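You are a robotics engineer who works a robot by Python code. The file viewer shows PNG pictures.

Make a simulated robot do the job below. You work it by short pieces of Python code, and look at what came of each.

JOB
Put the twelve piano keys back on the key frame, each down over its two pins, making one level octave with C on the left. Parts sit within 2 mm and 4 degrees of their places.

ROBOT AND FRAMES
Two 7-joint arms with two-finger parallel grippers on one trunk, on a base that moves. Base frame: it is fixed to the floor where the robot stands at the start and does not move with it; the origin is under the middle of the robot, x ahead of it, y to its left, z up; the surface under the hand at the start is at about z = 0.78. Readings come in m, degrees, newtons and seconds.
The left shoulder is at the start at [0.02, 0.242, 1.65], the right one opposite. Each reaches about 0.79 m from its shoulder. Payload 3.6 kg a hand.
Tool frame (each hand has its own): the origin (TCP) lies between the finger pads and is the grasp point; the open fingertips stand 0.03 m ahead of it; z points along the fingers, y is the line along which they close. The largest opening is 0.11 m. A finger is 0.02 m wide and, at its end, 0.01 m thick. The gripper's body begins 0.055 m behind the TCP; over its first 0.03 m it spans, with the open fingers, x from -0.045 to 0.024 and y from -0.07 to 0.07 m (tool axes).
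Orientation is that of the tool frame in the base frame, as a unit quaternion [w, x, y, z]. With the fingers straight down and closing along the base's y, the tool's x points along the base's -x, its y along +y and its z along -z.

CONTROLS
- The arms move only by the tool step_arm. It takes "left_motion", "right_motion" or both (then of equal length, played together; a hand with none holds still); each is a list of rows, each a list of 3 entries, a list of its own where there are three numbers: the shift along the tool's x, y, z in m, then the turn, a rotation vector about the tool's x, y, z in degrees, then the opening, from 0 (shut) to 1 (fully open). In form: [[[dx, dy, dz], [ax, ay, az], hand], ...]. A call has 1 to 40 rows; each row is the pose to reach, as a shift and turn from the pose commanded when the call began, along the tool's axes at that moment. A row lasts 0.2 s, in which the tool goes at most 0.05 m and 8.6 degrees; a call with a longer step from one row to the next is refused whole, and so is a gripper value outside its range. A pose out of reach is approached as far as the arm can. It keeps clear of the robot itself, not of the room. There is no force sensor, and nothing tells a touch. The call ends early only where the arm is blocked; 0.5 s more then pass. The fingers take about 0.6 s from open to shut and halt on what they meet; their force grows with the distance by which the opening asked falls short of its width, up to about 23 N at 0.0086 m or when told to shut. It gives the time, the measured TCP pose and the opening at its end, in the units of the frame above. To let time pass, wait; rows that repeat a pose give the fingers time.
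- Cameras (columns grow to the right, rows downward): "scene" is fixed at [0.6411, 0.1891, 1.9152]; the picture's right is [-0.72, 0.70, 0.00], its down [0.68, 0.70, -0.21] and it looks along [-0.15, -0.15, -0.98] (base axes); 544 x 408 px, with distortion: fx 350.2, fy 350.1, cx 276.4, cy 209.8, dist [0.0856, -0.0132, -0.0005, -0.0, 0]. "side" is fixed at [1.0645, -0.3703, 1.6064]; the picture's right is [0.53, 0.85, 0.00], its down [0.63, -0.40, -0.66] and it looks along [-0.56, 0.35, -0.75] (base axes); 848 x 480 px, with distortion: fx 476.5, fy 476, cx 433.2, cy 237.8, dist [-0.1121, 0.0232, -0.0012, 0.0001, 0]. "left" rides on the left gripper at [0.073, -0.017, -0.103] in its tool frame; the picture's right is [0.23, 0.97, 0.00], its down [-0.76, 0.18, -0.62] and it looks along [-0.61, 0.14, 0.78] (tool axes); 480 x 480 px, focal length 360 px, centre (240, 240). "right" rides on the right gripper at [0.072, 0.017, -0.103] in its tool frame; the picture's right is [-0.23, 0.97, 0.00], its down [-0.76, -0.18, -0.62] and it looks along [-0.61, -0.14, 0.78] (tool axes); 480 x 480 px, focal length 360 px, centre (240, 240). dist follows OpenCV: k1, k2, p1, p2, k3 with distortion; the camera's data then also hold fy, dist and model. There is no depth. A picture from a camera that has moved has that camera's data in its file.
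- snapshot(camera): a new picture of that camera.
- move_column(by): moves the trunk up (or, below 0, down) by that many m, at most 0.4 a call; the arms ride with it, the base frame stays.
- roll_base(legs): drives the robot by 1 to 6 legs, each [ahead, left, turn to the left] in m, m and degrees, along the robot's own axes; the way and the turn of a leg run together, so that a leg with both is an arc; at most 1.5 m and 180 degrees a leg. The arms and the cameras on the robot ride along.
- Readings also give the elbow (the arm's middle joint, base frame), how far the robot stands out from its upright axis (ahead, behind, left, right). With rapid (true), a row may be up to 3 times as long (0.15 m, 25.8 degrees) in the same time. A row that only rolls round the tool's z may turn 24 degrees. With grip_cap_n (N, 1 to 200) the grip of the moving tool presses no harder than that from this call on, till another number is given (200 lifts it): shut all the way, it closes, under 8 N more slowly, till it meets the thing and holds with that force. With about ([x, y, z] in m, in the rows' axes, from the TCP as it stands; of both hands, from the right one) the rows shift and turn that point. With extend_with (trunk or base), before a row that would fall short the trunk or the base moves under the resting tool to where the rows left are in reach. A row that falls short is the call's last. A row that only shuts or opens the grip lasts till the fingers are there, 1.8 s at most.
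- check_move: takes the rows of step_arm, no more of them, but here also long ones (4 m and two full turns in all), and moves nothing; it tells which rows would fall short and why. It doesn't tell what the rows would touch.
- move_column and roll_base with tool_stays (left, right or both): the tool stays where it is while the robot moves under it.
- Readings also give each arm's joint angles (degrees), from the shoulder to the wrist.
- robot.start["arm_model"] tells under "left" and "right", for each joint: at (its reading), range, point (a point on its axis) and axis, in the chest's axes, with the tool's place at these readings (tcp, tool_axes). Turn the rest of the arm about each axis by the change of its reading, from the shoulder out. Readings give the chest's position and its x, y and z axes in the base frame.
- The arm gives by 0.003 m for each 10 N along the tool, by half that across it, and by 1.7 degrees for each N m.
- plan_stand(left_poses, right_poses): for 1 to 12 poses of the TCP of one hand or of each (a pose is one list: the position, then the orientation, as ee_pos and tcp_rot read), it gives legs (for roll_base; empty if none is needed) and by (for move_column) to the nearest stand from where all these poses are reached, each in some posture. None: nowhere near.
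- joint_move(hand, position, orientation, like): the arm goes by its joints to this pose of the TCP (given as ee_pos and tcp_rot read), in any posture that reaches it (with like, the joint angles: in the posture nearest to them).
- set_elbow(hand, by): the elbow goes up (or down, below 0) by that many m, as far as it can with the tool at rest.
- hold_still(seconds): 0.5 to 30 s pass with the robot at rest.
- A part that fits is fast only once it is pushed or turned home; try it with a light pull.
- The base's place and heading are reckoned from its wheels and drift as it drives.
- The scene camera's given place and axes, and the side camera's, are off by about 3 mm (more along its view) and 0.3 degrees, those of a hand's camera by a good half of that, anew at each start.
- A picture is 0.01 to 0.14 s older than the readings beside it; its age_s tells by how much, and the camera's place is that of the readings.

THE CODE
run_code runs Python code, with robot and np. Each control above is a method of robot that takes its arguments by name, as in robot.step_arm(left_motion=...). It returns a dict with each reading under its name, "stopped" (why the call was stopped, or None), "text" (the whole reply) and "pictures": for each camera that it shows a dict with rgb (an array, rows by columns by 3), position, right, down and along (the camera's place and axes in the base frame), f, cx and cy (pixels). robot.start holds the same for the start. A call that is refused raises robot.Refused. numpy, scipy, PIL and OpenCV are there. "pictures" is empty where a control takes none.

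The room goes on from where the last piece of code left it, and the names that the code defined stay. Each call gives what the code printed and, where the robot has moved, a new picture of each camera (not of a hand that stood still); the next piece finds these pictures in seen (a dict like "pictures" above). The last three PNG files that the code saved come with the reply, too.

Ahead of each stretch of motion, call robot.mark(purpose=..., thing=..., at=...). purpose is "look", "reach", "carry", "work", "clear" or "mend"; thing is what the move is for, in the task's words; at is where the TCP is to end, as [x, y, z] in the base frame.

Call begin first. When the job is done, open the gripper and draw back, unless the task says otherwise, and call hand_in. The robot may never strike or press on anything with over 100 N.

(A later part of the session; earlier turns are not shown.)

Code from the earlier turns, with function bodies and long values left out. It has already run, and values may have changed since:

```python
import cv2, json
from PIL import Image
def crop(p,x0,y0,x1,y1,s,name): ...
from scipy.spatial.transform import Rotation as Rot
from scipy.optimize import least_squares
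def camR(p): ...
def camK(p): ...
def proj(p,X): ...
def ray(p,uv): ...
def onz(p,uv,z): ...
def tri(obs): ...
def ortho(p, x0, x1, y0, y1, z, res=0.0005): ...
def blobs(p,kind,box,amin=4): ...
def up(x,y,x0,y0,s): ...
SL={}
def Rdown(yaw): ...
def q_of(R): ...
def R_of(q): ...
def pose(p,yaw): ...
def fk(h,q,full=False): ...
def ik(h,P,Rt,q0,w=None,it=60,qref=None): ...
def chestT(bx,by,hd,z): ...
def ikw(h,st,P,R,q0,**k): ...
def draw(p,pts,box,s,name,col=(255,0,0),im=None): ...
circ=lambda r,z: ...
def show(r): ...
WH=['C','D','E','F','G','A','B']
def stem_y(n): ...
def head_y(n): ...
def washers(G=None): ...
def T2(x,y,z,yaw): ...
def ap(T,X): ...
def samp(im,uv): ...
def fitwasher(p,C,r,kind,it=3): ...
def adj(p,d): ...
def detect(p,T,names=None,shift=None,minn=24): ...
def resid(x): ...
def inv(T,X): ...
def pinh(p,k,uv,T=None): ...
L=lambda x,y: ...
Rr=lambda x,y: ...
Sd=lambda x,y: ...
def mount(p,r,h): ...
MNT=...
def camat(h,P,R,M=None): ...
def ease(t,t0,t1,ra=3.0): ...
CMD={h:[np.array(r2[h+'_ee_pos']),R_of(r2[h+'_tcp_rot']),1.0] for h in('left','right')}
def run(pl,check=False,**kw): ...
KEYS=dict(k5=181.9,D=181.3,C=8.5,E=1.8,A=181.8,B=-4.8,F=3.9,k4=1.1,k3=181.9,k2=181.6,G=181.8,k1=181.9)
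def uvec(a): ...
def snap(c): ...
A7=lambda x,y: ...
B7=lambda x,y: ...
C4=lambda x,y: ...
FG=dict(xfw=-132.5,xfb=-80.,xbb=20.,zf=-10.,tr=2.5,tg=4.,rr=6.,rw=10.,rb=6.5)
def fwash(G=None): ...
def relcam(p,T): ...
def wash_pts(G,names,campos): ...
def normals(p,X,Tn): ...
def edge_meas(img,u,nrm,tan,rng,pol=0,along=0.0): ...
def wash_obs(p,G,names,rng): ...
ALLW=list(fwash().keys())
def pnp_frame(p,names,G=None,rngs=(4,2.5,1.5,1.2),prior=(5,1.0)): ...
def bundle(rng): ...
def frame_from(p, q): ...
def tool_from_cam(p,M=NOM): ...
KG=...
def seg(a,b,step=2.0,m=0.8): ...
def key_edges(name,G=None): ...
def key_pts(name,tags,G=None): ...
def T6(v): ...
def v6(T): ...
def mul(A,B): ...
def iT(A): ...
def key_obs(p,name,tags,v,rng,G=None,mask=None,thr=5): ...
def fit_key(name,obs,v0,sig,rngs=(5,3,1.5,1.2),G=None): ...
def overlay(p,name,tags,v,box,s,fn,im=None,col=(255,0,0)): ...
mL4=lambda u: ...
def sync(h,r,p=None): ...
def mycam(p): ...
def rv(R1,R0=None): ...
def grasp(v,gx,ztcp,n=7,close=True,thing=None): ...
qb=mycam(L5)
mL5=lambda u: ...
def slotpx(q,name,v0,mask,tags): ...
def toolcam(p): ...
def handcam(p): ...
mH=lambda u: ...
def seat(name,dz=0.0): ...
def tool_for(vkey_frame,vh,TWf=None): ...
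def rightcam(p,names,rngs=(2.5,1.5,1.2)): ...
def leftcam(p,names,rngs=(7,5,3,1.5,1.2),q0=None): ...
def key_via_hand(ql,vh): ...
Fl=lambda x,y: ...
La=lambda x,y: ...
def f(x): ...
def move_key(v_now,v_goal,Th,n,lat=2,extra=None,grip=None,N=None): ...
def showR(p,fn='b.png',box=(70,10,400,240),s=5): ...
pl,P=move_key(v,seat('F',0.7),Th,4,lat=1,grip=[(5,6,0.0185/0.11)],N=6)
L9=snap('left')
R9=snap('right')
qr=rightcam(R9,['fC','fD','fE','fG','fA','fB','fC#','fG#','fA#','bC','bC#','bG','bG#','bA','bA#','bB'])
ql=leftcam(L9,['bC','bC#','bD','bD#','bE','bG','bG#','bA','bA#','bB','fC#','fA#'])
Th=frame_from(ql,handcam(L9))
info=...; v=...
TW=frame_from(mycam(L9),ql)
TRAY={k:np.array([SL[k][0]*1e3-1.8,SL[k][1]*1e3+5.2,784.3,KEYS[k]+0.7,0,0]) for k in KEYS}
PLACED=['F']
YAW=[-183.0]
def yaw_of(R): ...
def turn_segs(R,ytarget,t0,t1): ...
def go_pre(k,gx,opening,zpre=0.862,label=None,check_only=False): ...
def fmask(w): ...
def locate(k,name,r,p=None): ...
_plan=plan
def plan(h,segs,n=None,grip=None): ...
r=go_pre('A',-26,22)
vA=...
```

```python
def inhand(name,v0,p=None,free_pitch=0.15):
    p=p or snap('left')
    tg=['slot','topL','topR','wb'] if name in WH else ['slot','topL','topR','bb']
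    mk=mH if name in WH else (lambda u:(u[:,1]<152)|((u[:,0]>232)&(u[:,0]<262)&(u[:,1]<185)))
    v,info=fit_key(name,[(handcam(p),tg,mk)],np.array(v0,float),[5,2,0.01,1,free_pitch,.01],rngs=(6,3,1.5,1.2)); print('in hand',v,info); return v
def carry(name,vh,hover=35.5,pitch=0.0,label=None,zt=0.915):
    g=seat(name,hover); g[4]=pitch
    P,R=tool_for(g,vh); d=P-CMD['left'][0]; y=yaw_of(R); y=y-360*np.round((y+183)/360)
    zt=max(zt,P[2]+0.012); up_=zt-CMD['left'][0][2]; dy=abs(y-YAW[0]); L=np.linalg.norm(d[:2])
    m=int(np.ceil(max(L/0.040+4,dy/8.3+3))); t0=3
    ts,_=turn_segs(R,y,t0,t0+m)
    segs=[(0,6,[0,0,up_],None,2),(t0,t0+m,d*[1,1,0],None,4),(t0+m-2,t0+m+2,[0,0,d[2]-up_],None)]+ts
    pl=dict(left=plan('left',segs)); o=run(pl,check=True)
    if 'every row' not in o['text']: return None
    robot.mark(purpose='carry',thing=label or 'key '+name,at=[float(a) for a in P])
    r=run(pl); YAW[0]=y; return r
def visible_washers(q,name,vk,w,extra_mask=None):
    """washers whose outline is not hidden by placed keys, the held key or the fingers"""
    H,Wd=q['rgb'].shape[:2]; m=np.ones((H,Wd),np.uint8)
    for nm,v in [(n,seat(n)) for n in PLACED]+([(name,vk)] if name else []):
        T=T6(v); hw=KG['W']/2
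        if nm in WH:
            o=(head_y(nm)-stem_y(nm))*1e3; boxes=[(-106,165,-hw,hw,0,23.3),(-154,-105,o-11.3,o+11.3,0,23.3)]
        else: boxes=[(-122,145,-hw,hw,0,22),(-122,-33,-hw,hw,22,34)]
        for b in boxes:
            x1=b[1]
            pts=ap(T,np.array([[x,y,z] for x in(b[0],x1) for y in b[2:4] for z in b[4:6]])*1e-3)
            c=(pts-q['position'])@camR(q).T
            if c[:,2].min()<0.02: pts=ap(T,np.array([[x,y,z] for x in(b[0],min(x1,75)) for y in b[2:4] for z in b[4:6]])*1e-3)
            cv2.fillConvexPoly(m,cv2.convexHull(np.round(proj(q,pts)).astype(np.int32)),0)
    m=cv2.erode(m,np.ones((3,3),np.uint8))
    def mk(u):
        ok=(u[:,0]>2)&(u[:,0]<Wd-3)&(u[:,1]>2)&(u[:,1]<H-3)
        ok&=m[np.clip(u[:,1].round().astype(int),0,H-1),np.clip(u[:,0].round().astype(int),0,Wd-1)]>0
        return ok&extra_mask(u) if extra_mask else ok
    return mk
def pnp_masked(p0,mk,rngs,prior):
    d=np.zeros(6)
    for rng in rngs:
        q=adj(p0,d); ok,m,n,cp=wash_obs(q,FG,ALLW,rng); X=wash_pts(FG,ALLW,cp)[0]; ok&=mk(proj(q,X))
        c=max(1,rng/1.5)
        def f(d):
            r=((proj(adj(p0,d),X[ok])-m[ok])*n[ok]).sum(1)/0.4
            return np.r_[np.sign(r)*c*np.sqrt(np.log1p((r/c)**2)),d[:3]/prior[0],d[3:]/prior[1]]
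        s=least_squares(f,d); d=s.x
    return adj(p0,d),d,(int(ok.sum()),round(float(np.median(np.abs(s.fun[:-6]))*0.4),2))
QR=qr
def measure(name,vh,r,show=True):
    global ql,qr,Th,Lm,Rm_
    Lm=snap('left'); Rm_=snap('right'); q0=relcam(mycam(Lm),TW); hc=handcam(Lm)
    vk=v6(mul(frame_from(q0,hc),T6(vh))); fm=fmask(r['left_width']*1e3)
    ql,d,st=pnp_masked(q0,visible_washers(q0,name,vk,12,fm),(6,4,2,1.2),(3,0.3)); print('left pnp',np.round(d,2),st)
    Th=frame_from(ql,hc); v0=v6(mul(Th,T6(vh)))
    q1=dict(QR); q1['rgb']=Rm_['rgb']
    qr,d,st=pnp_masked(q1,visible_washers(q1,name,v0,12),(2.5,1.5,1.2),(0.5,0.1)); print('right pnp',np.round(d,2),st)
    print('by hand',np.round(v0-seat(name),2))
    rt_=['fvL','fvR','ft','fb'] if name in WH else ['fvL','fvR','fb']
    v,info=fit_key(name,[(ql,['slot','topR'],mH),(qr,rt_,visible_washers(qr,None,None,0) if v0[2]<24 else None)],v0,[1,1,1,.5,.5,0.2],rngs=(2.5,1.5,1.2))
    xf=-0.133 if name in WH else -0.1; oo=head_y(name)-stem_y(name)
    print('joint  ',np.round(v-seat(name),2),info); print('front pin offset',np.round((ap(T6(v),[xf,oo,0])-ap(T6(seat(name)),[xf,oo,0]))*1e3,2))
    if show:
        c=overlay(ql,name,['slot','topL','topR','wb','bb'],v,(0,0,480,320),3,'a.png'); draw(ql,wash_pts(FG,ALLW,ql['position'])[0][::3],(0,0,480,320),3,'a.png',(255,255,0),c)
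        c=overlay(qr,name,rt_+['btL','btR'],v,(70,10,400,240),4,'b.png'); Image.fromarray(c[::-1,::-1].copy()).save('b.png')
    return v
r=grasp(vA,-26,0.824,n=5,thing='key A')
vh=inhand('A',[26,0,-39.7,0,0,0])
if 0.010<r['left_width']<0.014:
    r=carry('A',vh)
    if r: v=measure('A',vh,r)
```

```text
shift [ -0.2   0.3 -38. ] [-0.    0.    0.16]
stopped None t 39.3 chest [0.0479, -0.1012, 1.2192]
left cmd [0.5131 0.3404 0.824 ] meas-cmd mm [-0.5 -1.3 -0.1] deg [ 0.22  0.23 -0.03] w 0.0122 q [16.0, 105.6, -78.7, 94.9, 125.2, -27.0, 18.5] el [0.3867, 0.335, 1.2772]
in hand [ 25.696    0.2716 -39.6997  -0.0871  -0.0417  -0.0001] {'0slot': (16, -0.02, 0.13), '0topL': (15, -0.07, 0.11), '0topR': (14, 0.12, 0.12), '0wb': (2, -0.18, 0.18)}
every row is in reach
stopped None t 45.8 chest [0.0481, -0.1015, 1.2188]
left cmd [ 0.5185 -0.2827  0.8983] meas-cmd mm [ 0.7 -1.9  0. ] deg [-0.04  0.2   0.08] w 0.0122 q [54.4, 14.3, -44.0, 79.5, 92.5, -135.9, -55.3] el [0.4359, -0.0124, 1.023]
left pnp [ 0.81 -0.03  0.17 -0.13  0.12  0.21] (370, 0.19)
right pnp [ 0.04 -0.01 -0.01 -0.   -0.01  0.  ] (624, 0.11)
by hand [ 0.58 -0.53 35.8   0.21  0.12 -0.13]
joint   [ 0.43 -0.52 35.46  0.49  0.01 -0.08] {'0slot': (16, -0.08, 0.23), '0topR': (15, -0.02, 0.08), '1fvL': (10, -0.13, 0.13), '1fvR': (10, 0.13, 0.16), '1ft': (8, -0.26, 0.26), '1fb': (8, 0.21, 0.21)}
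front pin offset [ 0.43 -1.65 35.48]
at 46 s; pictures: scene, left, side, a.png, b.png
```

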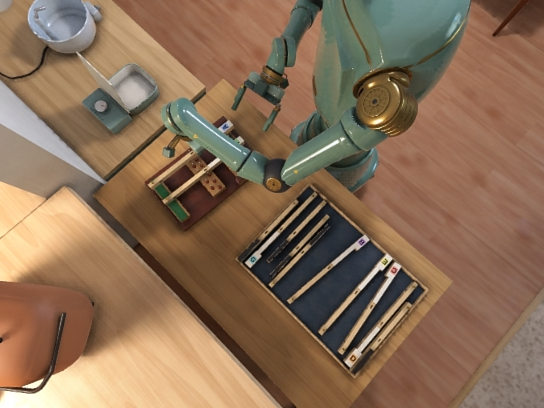

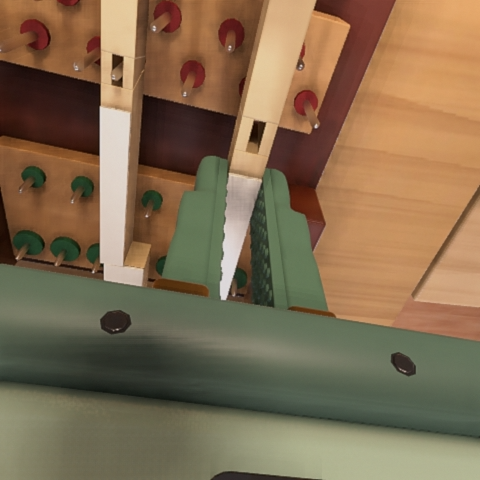

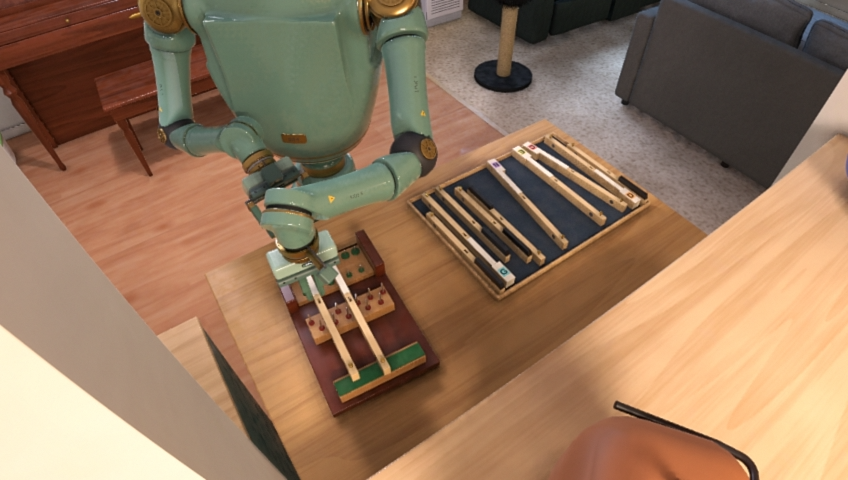

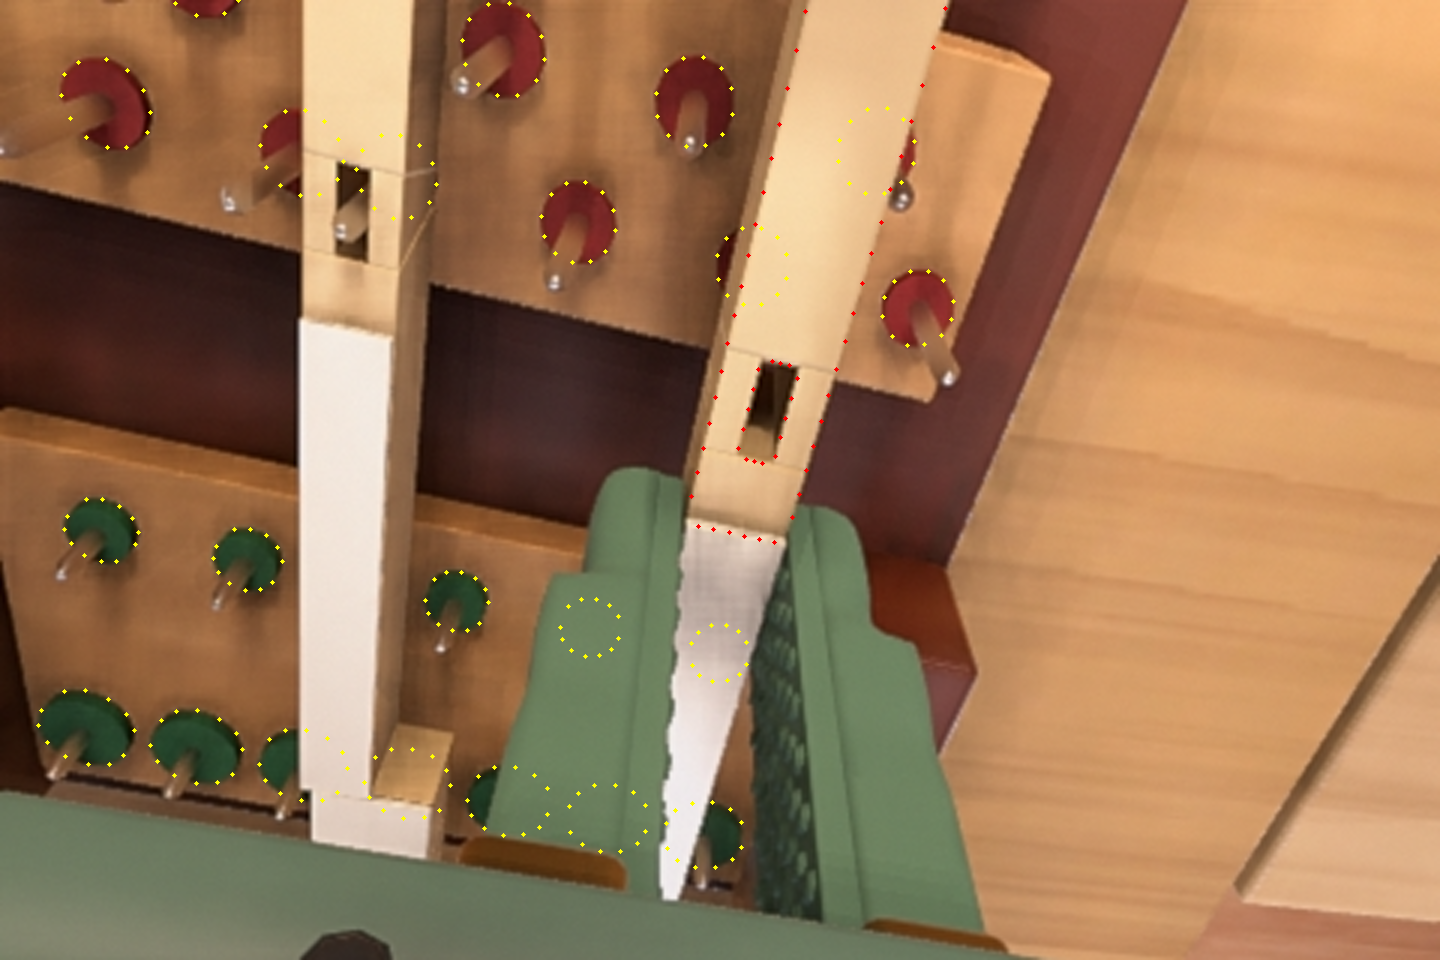

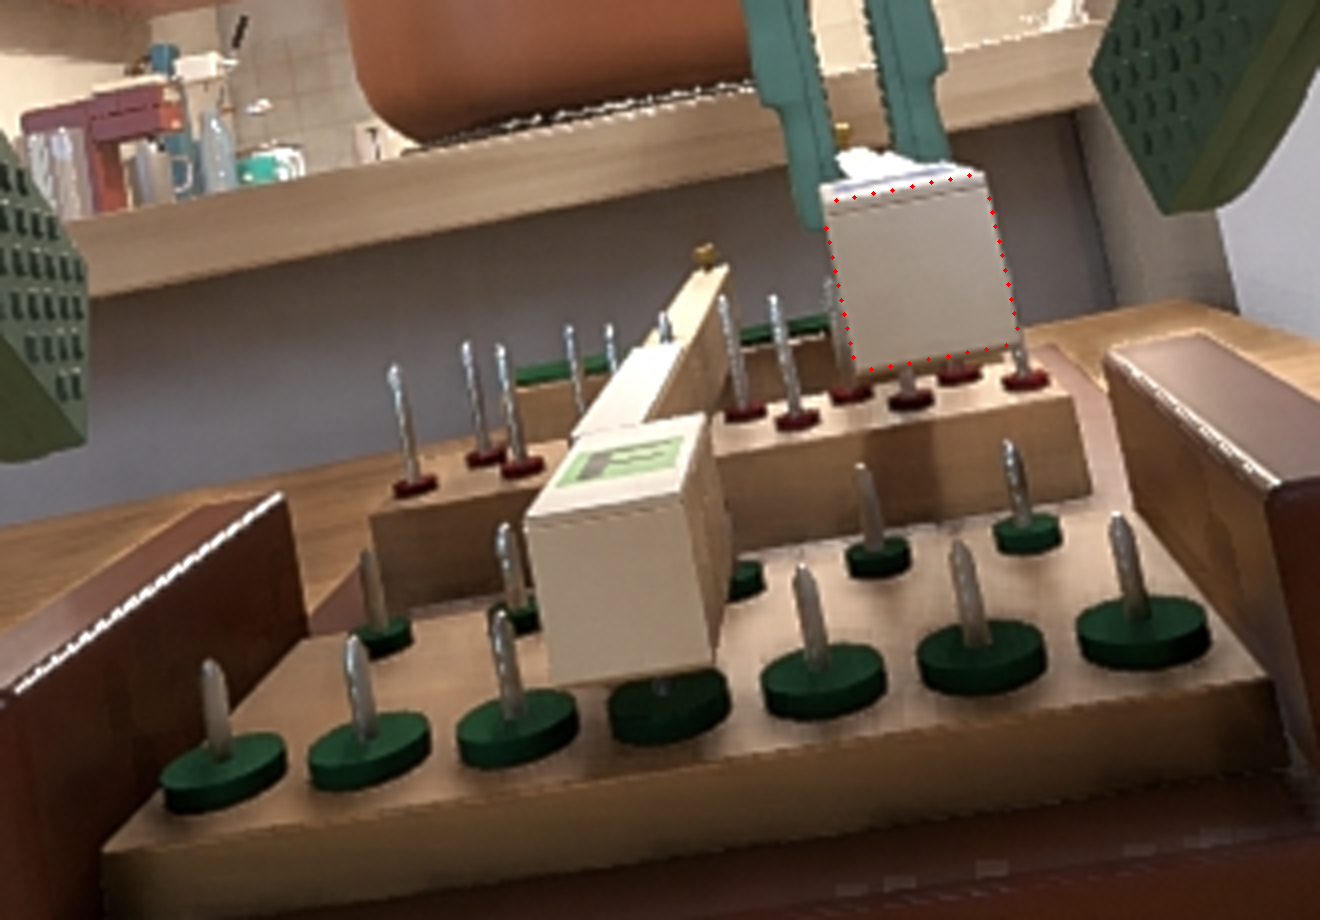

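```python
def lower(name,v,z,n,lat=2,label=None,open_to=None,pitch=0.0,bias=(0,0,0)):
    g=seat(name,z); g[4]=pitch; g[[0,1,3]]+=bias
    pl,P=move_key(v,g,Th,n,lat=lat,grip=[(n+1,n+2,open_to/110)] if open_to else None,N=n+2 if open_to else None)
    robot.mark(purpose='carry',thing=label or 'key '+name,at=[float(a) for a in P])
    return run(dict(left=pl))
vh=v6(mul(iT(Th),T6(v))); print(vh)
r=lower('A',v,8.5,7); v=measure('A',vh,r)
```

```text
[ 25.55     0.2809 -40.042    0.1884  -0.1498   0.0476]
lateral mm [-0.4  0.7 -0. ] dz -27.0 rot [ 0.08 -0.01 -0.49]
stopped None t 47.5 chest [0.0479, -0.1029, 1.2193]
left cmd [ 0.5182 -0.282   0.8713] meas-cmd mm [ 1.8 -1.3 -1.4] deg [ 0.56 -0.15  0.23] w 0.0122 q [51.7, 12.8, -43.1, 76.9, 85.4, -131.4, -60.9] el [0.4232, -0.0158, 1.0108]
left pnp [-0.15 -1.33 -0.27  0.35 -0.19  0.31] (271, 0.25)
right pnp [ 0.03  0.23  0.18 -0.03  0.    0.01] (485, 0.11)
by hand [-0.12 -0.12  7.68  0.1  -0.31  0.49]
joint   [ 0.14 -0.12  7.88  0.08 -0.55  0.45] {'0slot': (16, -0.18, 0.3), '0topR': (14, 0.07, 0.15), '1fvL': (10, -0.14, 0.14), '1fvR': (10, 0.23, 0.23), '1ft': (8, -0.13, 0.13), '1fb': (8, 0.2, 0.2)}
front pin offset [ 0.14 -0.3   6.62]
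at 48 s; pictures: scene, left, side, a.png, b.png
```

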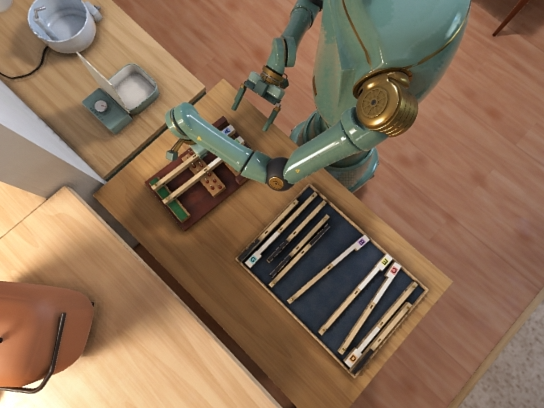

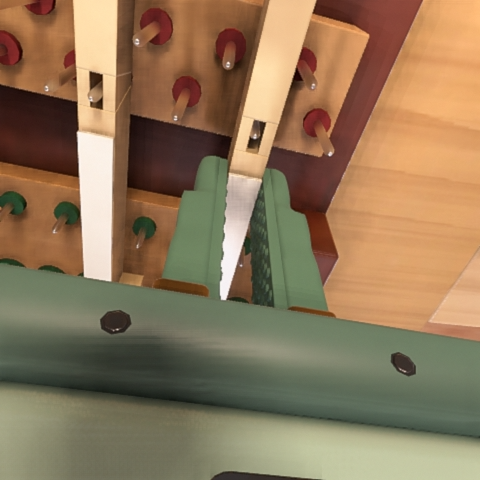

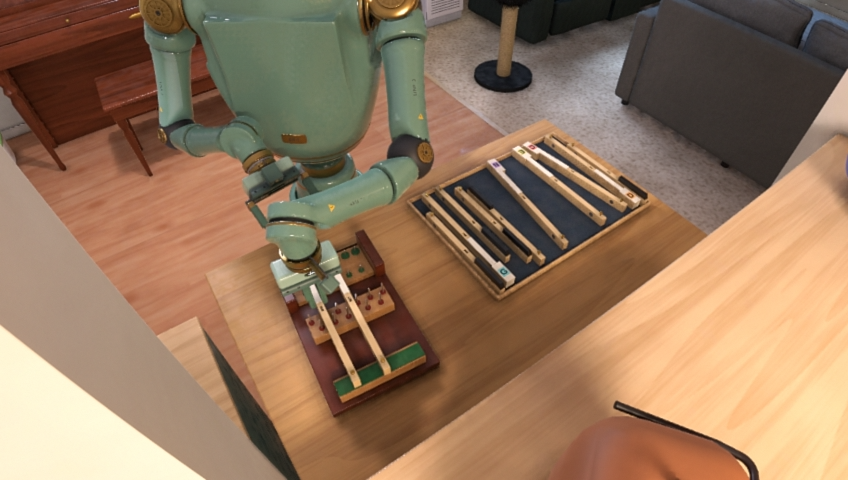

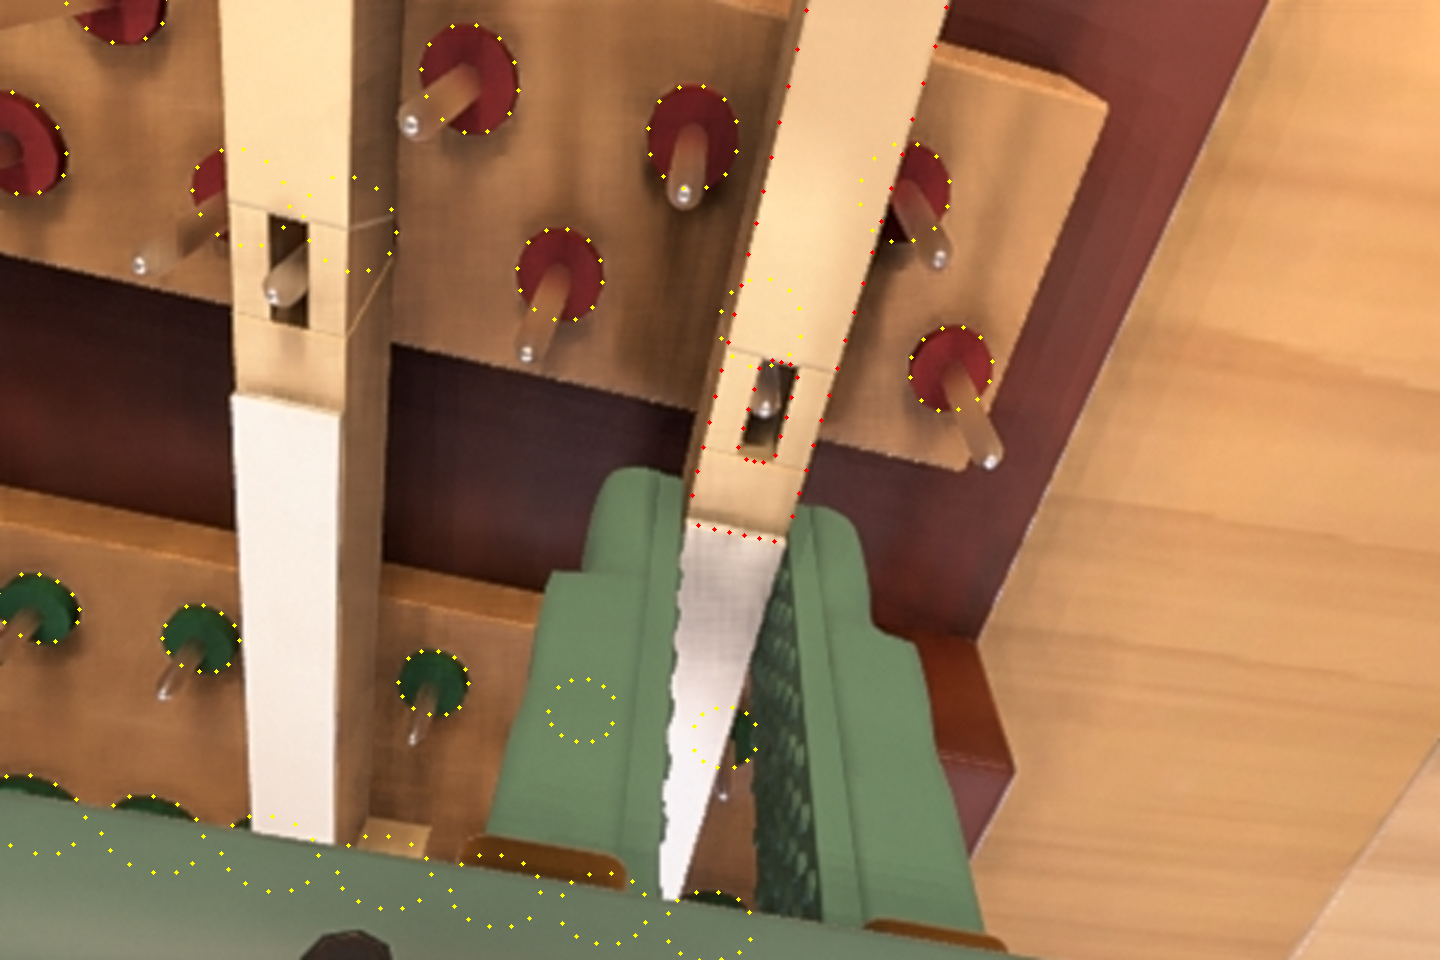

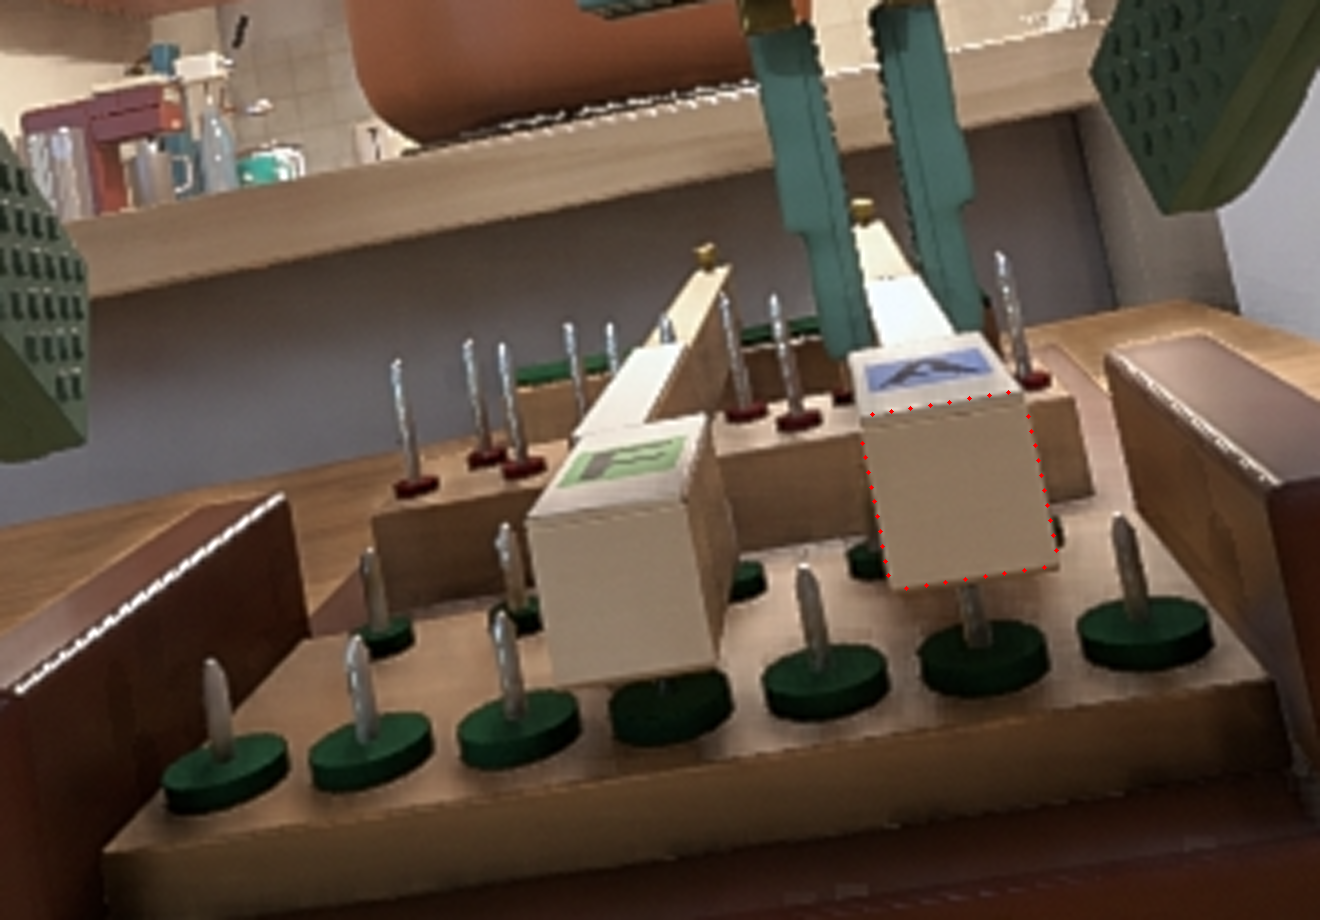

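```python
def seated(name,r,show=True):
    global ql,qr,Th,Lm,Rm_
    Lm=snap('left'); Rm_=snap('right'); q0=relcam(mycam(Lm),TW); fm=fmask(r['left_width']*1e3)
    ql,d,st=pnp_masked(q0,visible_washers(q0,name,seat(name),12,fm),(6,4,2,1.2),(3,0.3)); print('left pnp',np.round(d,2),st)
    q1=dict(QR); q1['rgb']=Rm_['rgb']
    qr,d,st=pnp_masked(q1,visible_washers(q1,name,seat(name),12),(2.5,1.5,1.2),(0.5,0.1)); print('right pnp',np.round(d,2),st)
    rt_=['fvL','fvR','ft','fb'] if name in WH else ['btL','btR']
    v,info=fit_key(name,[(ql,['slot','topR'],mH),(qr,rt_,None)],seat(name),[1,1,1,.5,.5,0.5],rngs=(2.5,1.5,1.2))
    print('seated',name,np.round(v-seat(name),2),info)
    if show:
        overlay(ql,name,['slot','topL','topR','wb','bb'],seat(name),(0,0,480,320),3,'a.png')
        c=overlay(qr,name,rt_,seat(name),(70,10,400,240),4,'b.png'); Image.fromarray(c[::-1,::-1].copy()).save('b.png')
    return v
r=lower('A',v,0.7,4,lat=1,open_to=18.5); v=seated('A',r)
```

```text
lateral mm [ 0.27  0.46 -0.  ] dz -6.9 rot [-0.42  0.57 -0.08]
stopped None t 49.0 chest [0.0479, -0.1033, 1.2192]
left cmd [ 0.5184 -0.2816  0.8644] meas-cmd mm [ 0.3 -2.1 -1.6] deg [0.09 0.23 0.42] w 0.018 q [50.9, 13.0, -42.5, 76.3, 84.5, -129.2, -63.1] el [0.4197, -0.011, 1.0123]
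left pnp [ 0.17 -0.19 -1.61  0.02  0.23  0.39] (243, 0.27)
right pnp [ 0.03 -0.11 -0.02 -0.    0.02  0.  ] (475, 0.1)
seated A [-0.63 -0.57  0.5  -0.03 -0.02 -0.19] {'0slot': (16, -0.17, 0.24), '0topR': (15, 0.16, 0.16), '1fvL': (10, -0.1, 0.1), '1fvR': (7, 0.17, 0.17), '1ft': (8, 0.05, 0.06), '1fb': (8, -0.67, 0.76)}
at 49 s; pictures: scene, left, side, a.png, b.png
```

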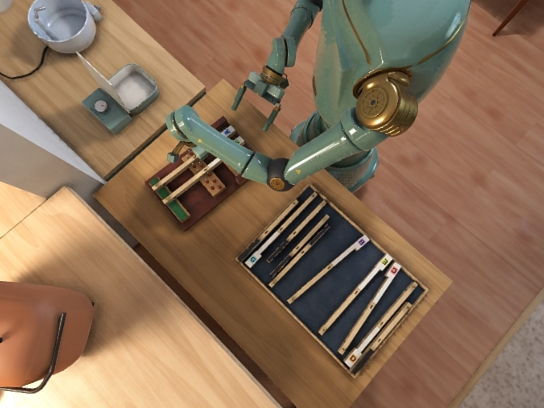

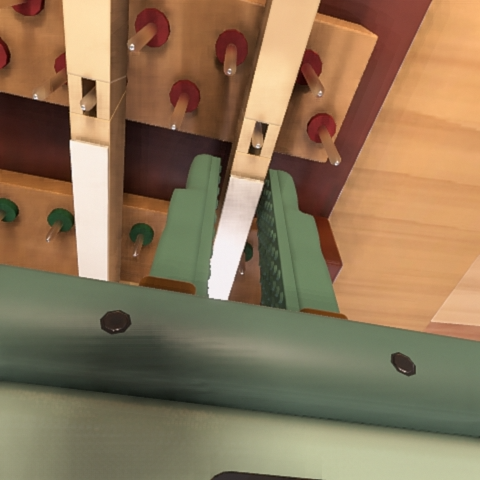

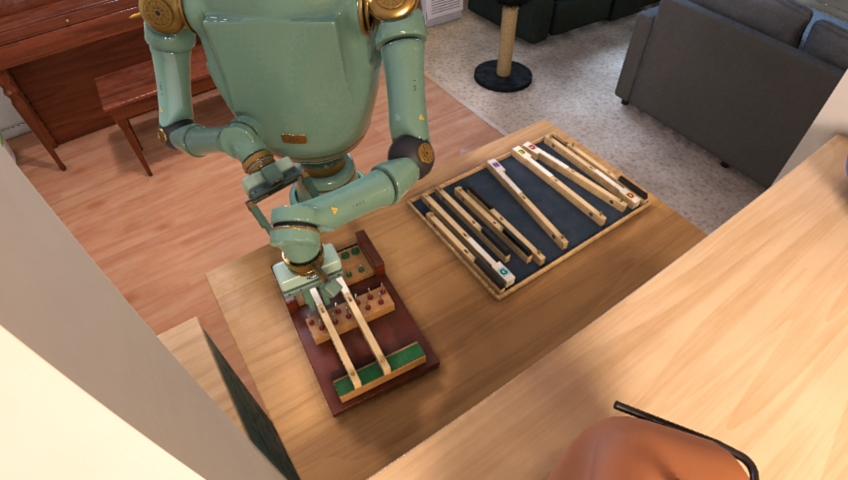

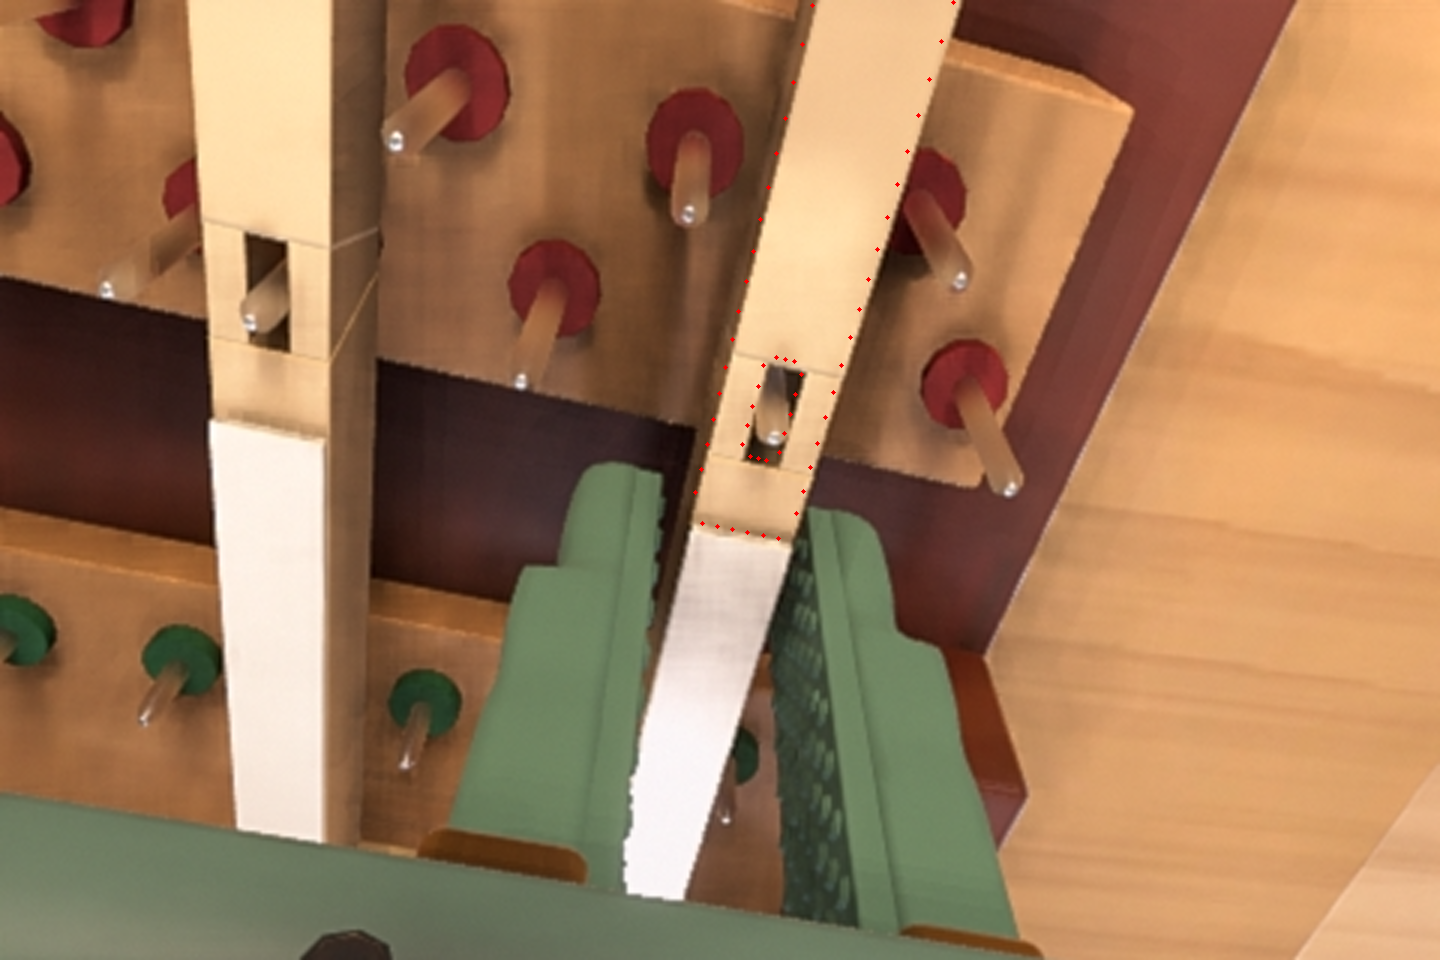

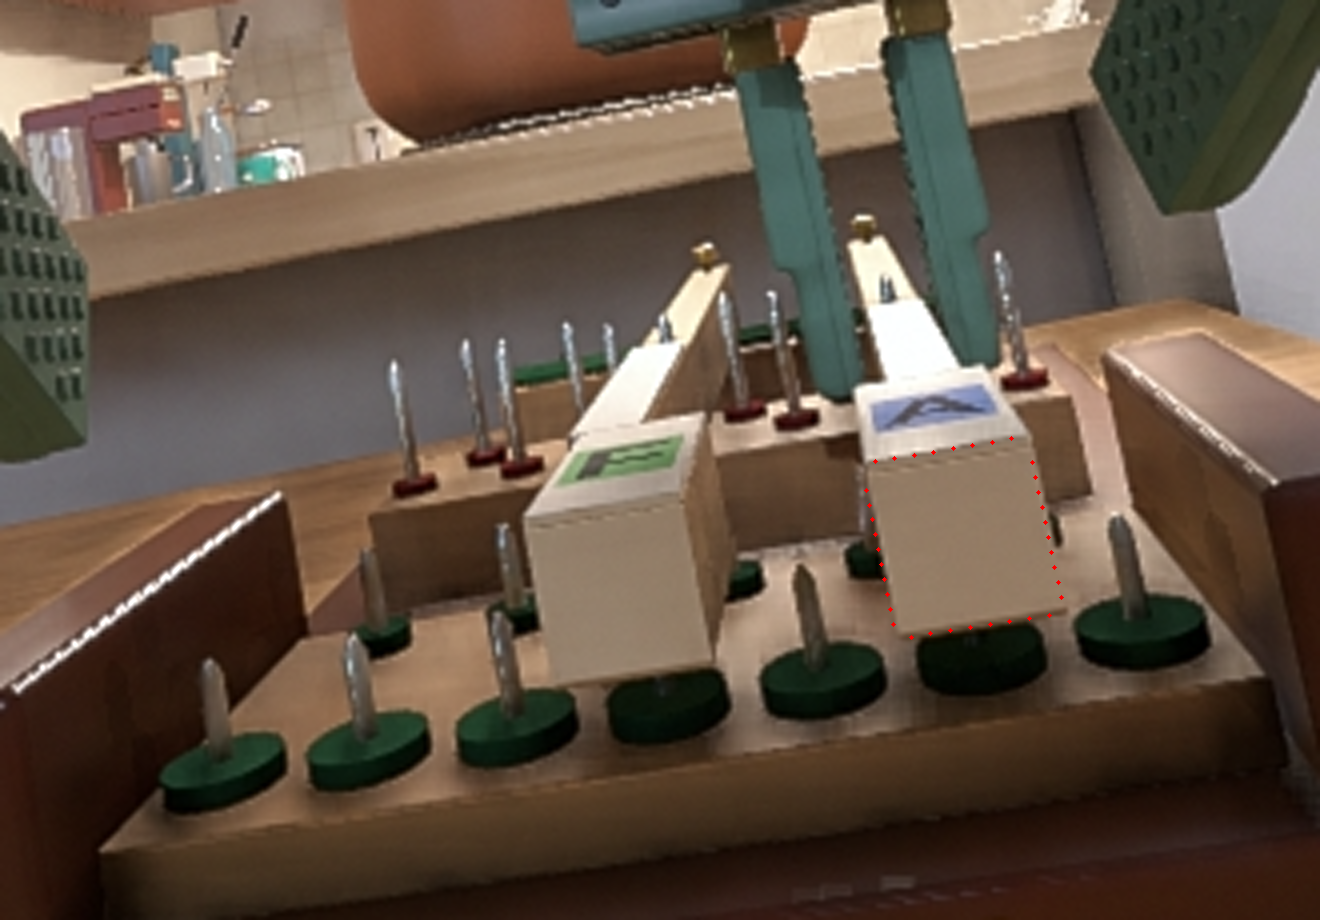

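```python
PLACED.append('A')
for k,nm in(('B','B'),('k4','C#'),('k3','C#')):
    vv,info=fit_key(nm,[(qb,['slot','topL','topR'],mL5)],TRAY[k],[5,5,0.01,2,.01,.01],rngs=(6,4,2,1.2)); print(k,vv-TRAY[k],info); TRAY[k]=vv
def go_grasp(k,gx,opening,ztcp,label=None):
    v=TRAY[k]; P=ap(T6(v),[gx*1e-3,0,0]); P[2]=ztcp; y=v[3]-180; R=Rdown(y); d=P-CMD['left'][0]
    dy=abs(y-YAW[0]); L=np.linalg.norm(d[:2]); zt=max(0.905,CMD['left'][0][2]+0.02); up_=zt-CMD['left'][0][2]
    m=int(np.ceil(max(L/0.042+3.5,dy/8.3+3))); t0=3
    ts,_=turn_segs(R,y,t0,t0+m); N=t0+m+5
    segs=[(0,4,[0,0,up_],None,2),(t0,t0+m,d*[1,1,0],None,3.5),(t0+m-4,N,[0,0,d[2]-up_],None,4)]+ts
    pl=dict(left=plan('left',segs,N+1,grip=[(5,9,opening/110),(N,N+1,0.0)]))
    o=run(pl,check=True)
    if 'every row' not in o['text']: return None
    robot.mark(purpose='reach',thing=label or 'key '+k,at=[float(a) for a in P])
    r=run(pl); YAW[0]=y; return r
r=go_grasp('B',-26,28,0.824)
if r:
    vh=inhand('B',[26,0,-39.7,0,0,0])
    if 0.010<r['left_width']<0.014 and abs(vh[1])<1:
        r=carry('B',vh)
        if r: v=measure('B',vh,r)
```

```text
B [-0.0523 -0.803   0.0008 -0.3663 -0.0004  0.0003] {'0slot': (16, 0.06, 0.15), '0topL': (16, -0.37, 0.37), '0topR': (18, 0.16, 0.16)}
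k4 [ 0.0209 -1.043   0.0007 -0.0878 -0.0001 -0.001 ] {'0slot': (16, -0.15, 0.24), '0topL': (22, -0.18, 0.18), '0topR': (20, 0.47, 0.47)}
k3 [-0.4788 -0.4835  0.0002 -0.0859  0.      0.0006] {'0slot': (16, -0.09, 0.2), '0topL': (9, -0.72, 0.72), '0topR': (15, 0.17, 0.17)}
every row is in reach
stopped None t 54.7 chest [0.0477, -0.1029, 1.2197]
left cmd [0.4495 0.2647 0.824 ] meas-cmd mm [-0.5 -0.9  0.1] deg [0.24 0.22 0.11] w 0.012 q [-35.5, 26.4, 47.3, 116.6, 86.1, -118.7, -131.0] el [0.1644, 0.3069, 1.0083]
in hand [ 27.2166   0.1861 -39.6994  -0.0014  -0.0659  -0.0002] {'0slot': (12, -0.06, 0.14), '0topL': (15, -0.28, 0.28), '0topR': (14, 0.2, 0.2), '0wb': (6, 0.01, 0.07)}
every row is in reach
stopped None t 59.9 chest [0.0473, -0.1021, 1.2211]
left cmd [ 0.5156 -0.3099  0.8984] meas-cmd mm [-0.5 -1.5 -2.3] deg [ 0.53 -0.07 -0.06] w 0.0119 q [57.8, 10.2, -46.5, 72.6, 89.4, -131.9, -58.0] el [0.4301, -0.0411, 1.0403]
left pnp [ 0.04 -1.72 -0.44  0.15  0.02  0.08] (245, 0.18)
right pnp [ 0.15  0.08 -0.   -0.02  0.   -0.01] (484, 0.11)
by hand [ 0.02 -1.41 35.03  0.08  0.02  0.15]
joint   [-0.39 -1.53 35.19  0.31 -0.39  0.01] {'0slot': (16, -0.18, 0.4), '0topR': (14, 0.1, 0.15), '1fvL': (10, -0.05, 0.06), '1fvR': (8, 0.26, 0.3), '1ft': (8, -0.49, 0.55), '1fb': (8, 0.17, 0.17)}
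front pin offset [-0.41 -2.25 34.29]
at 60 s; pictures: scene, left, side, a.png, b.png
```

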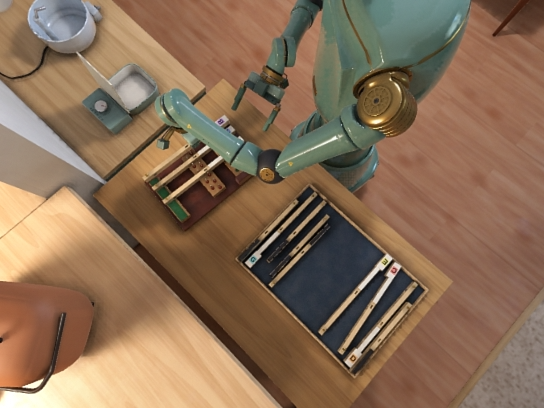

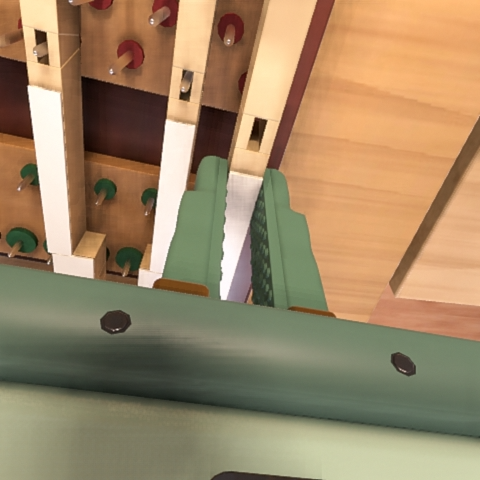

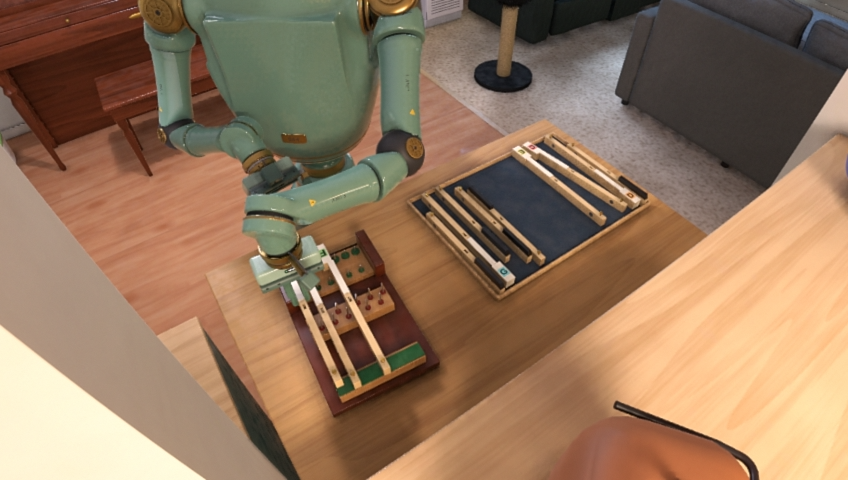

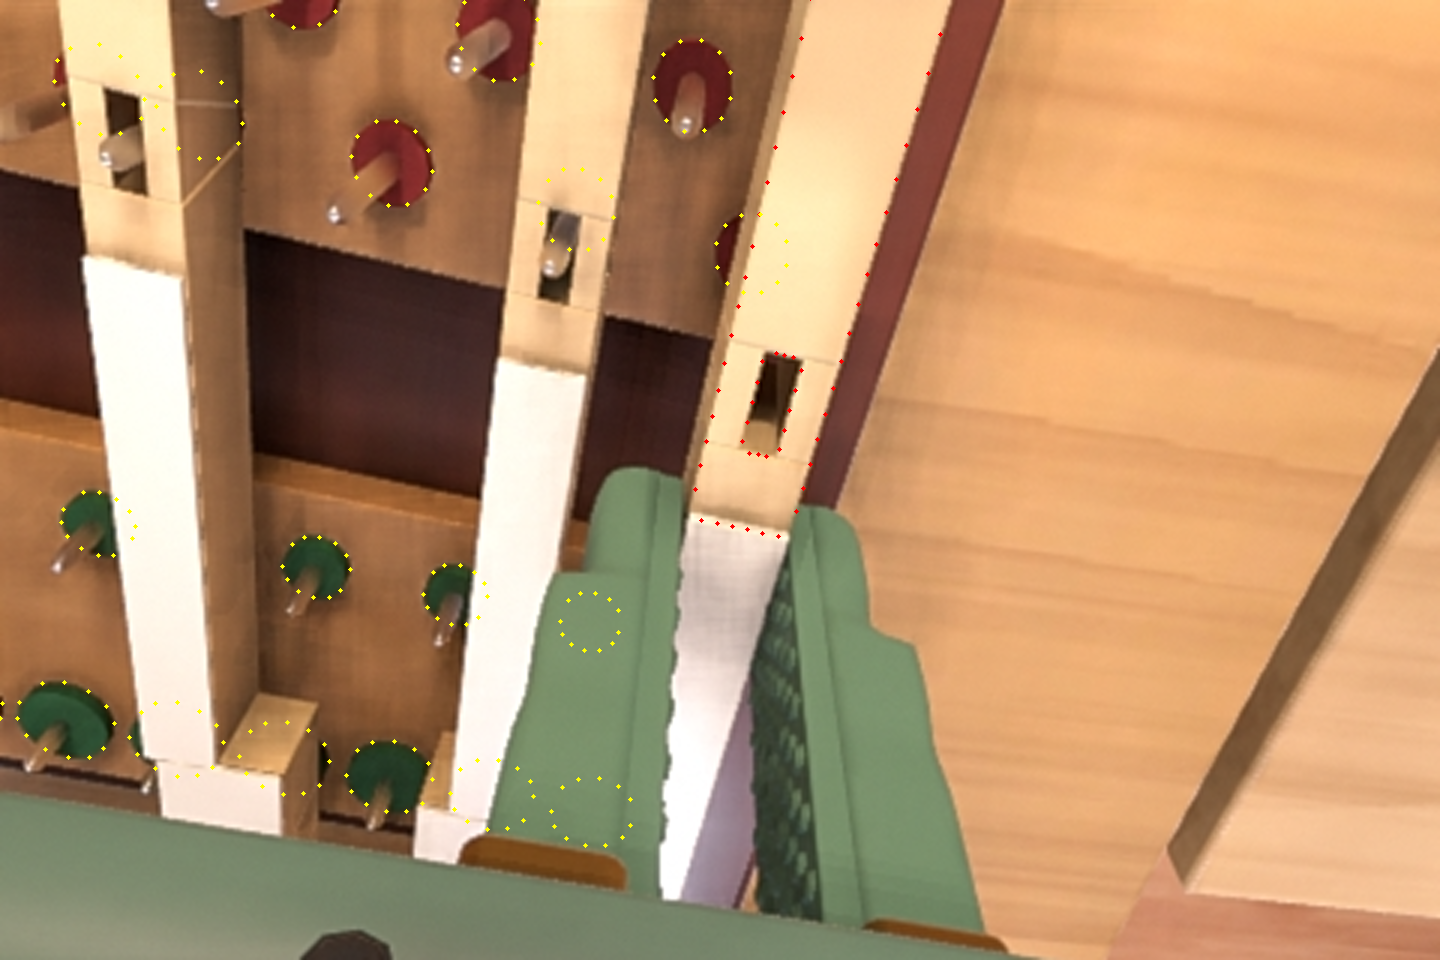

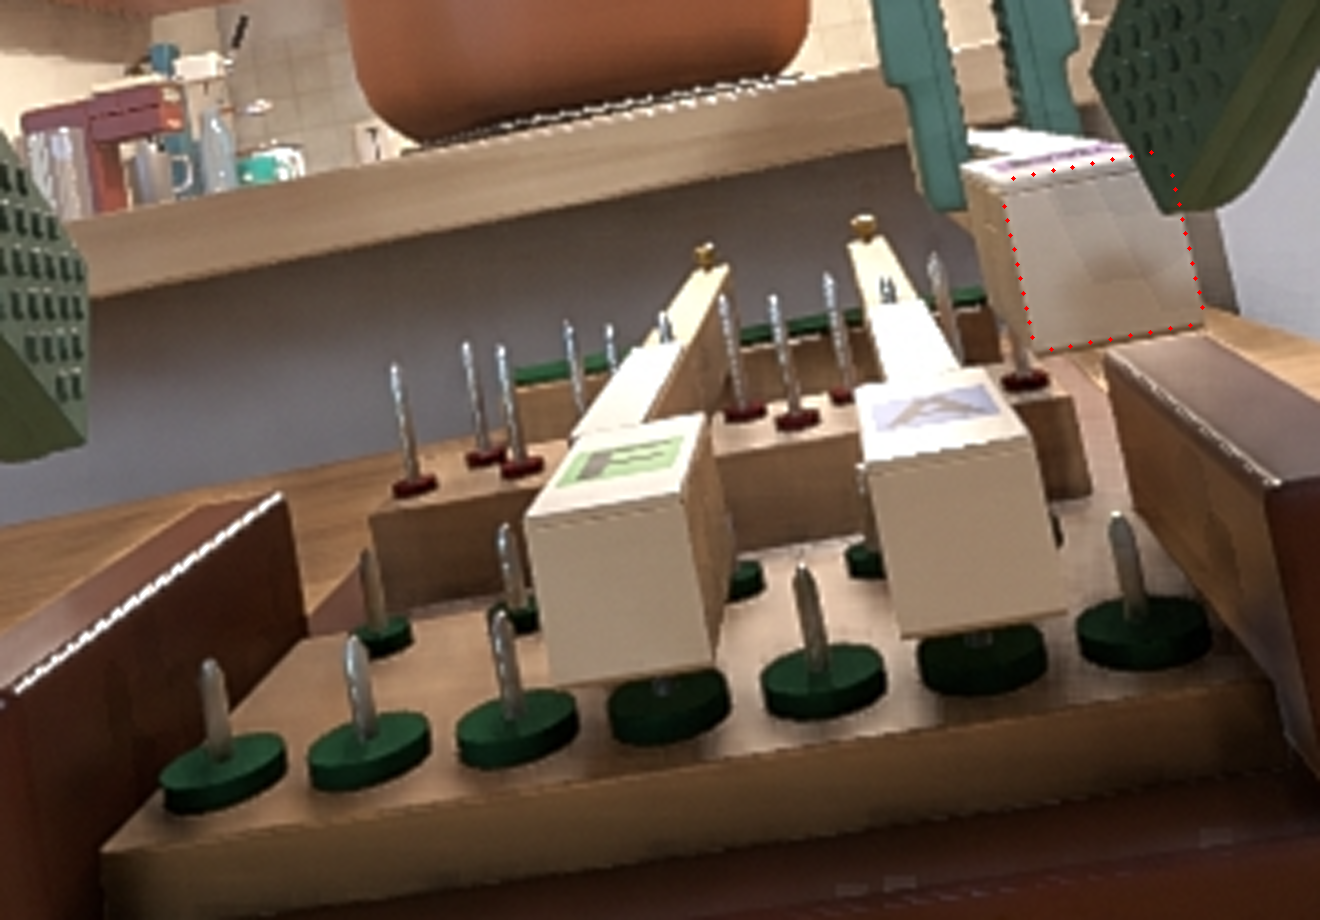

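```python
vh=v6(mul(iT(Th),T6(v))); print(vh)
r=lower('B',v,25.5,4,lat=2,bias=(0,-0.1,0.12)); v=measure('B',vh,r)
```

```text
[ 26.807    0.0657 -39.5356   0.2288  -0.4729  -0.1416]
lateral mm [ 0.73  1.49 -0.01] dz -9.5 rot [ 0.01  0.39 -0.19]
stopped None t 61.0 chest [0.0473, -0.1022, 1.2211]
left cmd [ 0.5164 -0.3085  0.8888] meas-cmd mm [ 0.3 -1.4 -1.7] deg [0.08 0.13 0.25] w 0.0119 q [56.8, 10.3, -46.3, 71.9, 87.7, -129.7, -60.2] el [0.4273, -0.0385, 1.0369]
left pnp [ 0.35 -0.44 -0.92 -0.16  0.06  0.29] (223, 0.22)
right pnp [ 0.13 -0.08  0.   -0.02  0.01  0.02] (451, 0.11)
by hand [ 0.25  0.22 25.14  0.33  0.05 -0.31]
joint   [ 0.39  0.22 25.3   0.33 -0.09 -0.39] {'0slot': (16, -0.16, 0.34), '0topR': (14, 0.12, 0.13), '1fvL': (10, -0.11, 0.11), '1fvR': (9, 0.3, 0.3), '1ft': (8, -0.26, 0.26), '1fb': (8, 0.3, 0.31)}
front pin offset [ 0.37 -0.55 25.07]
at 61 s; pictures: scene, left, side, a.png, b.png
```

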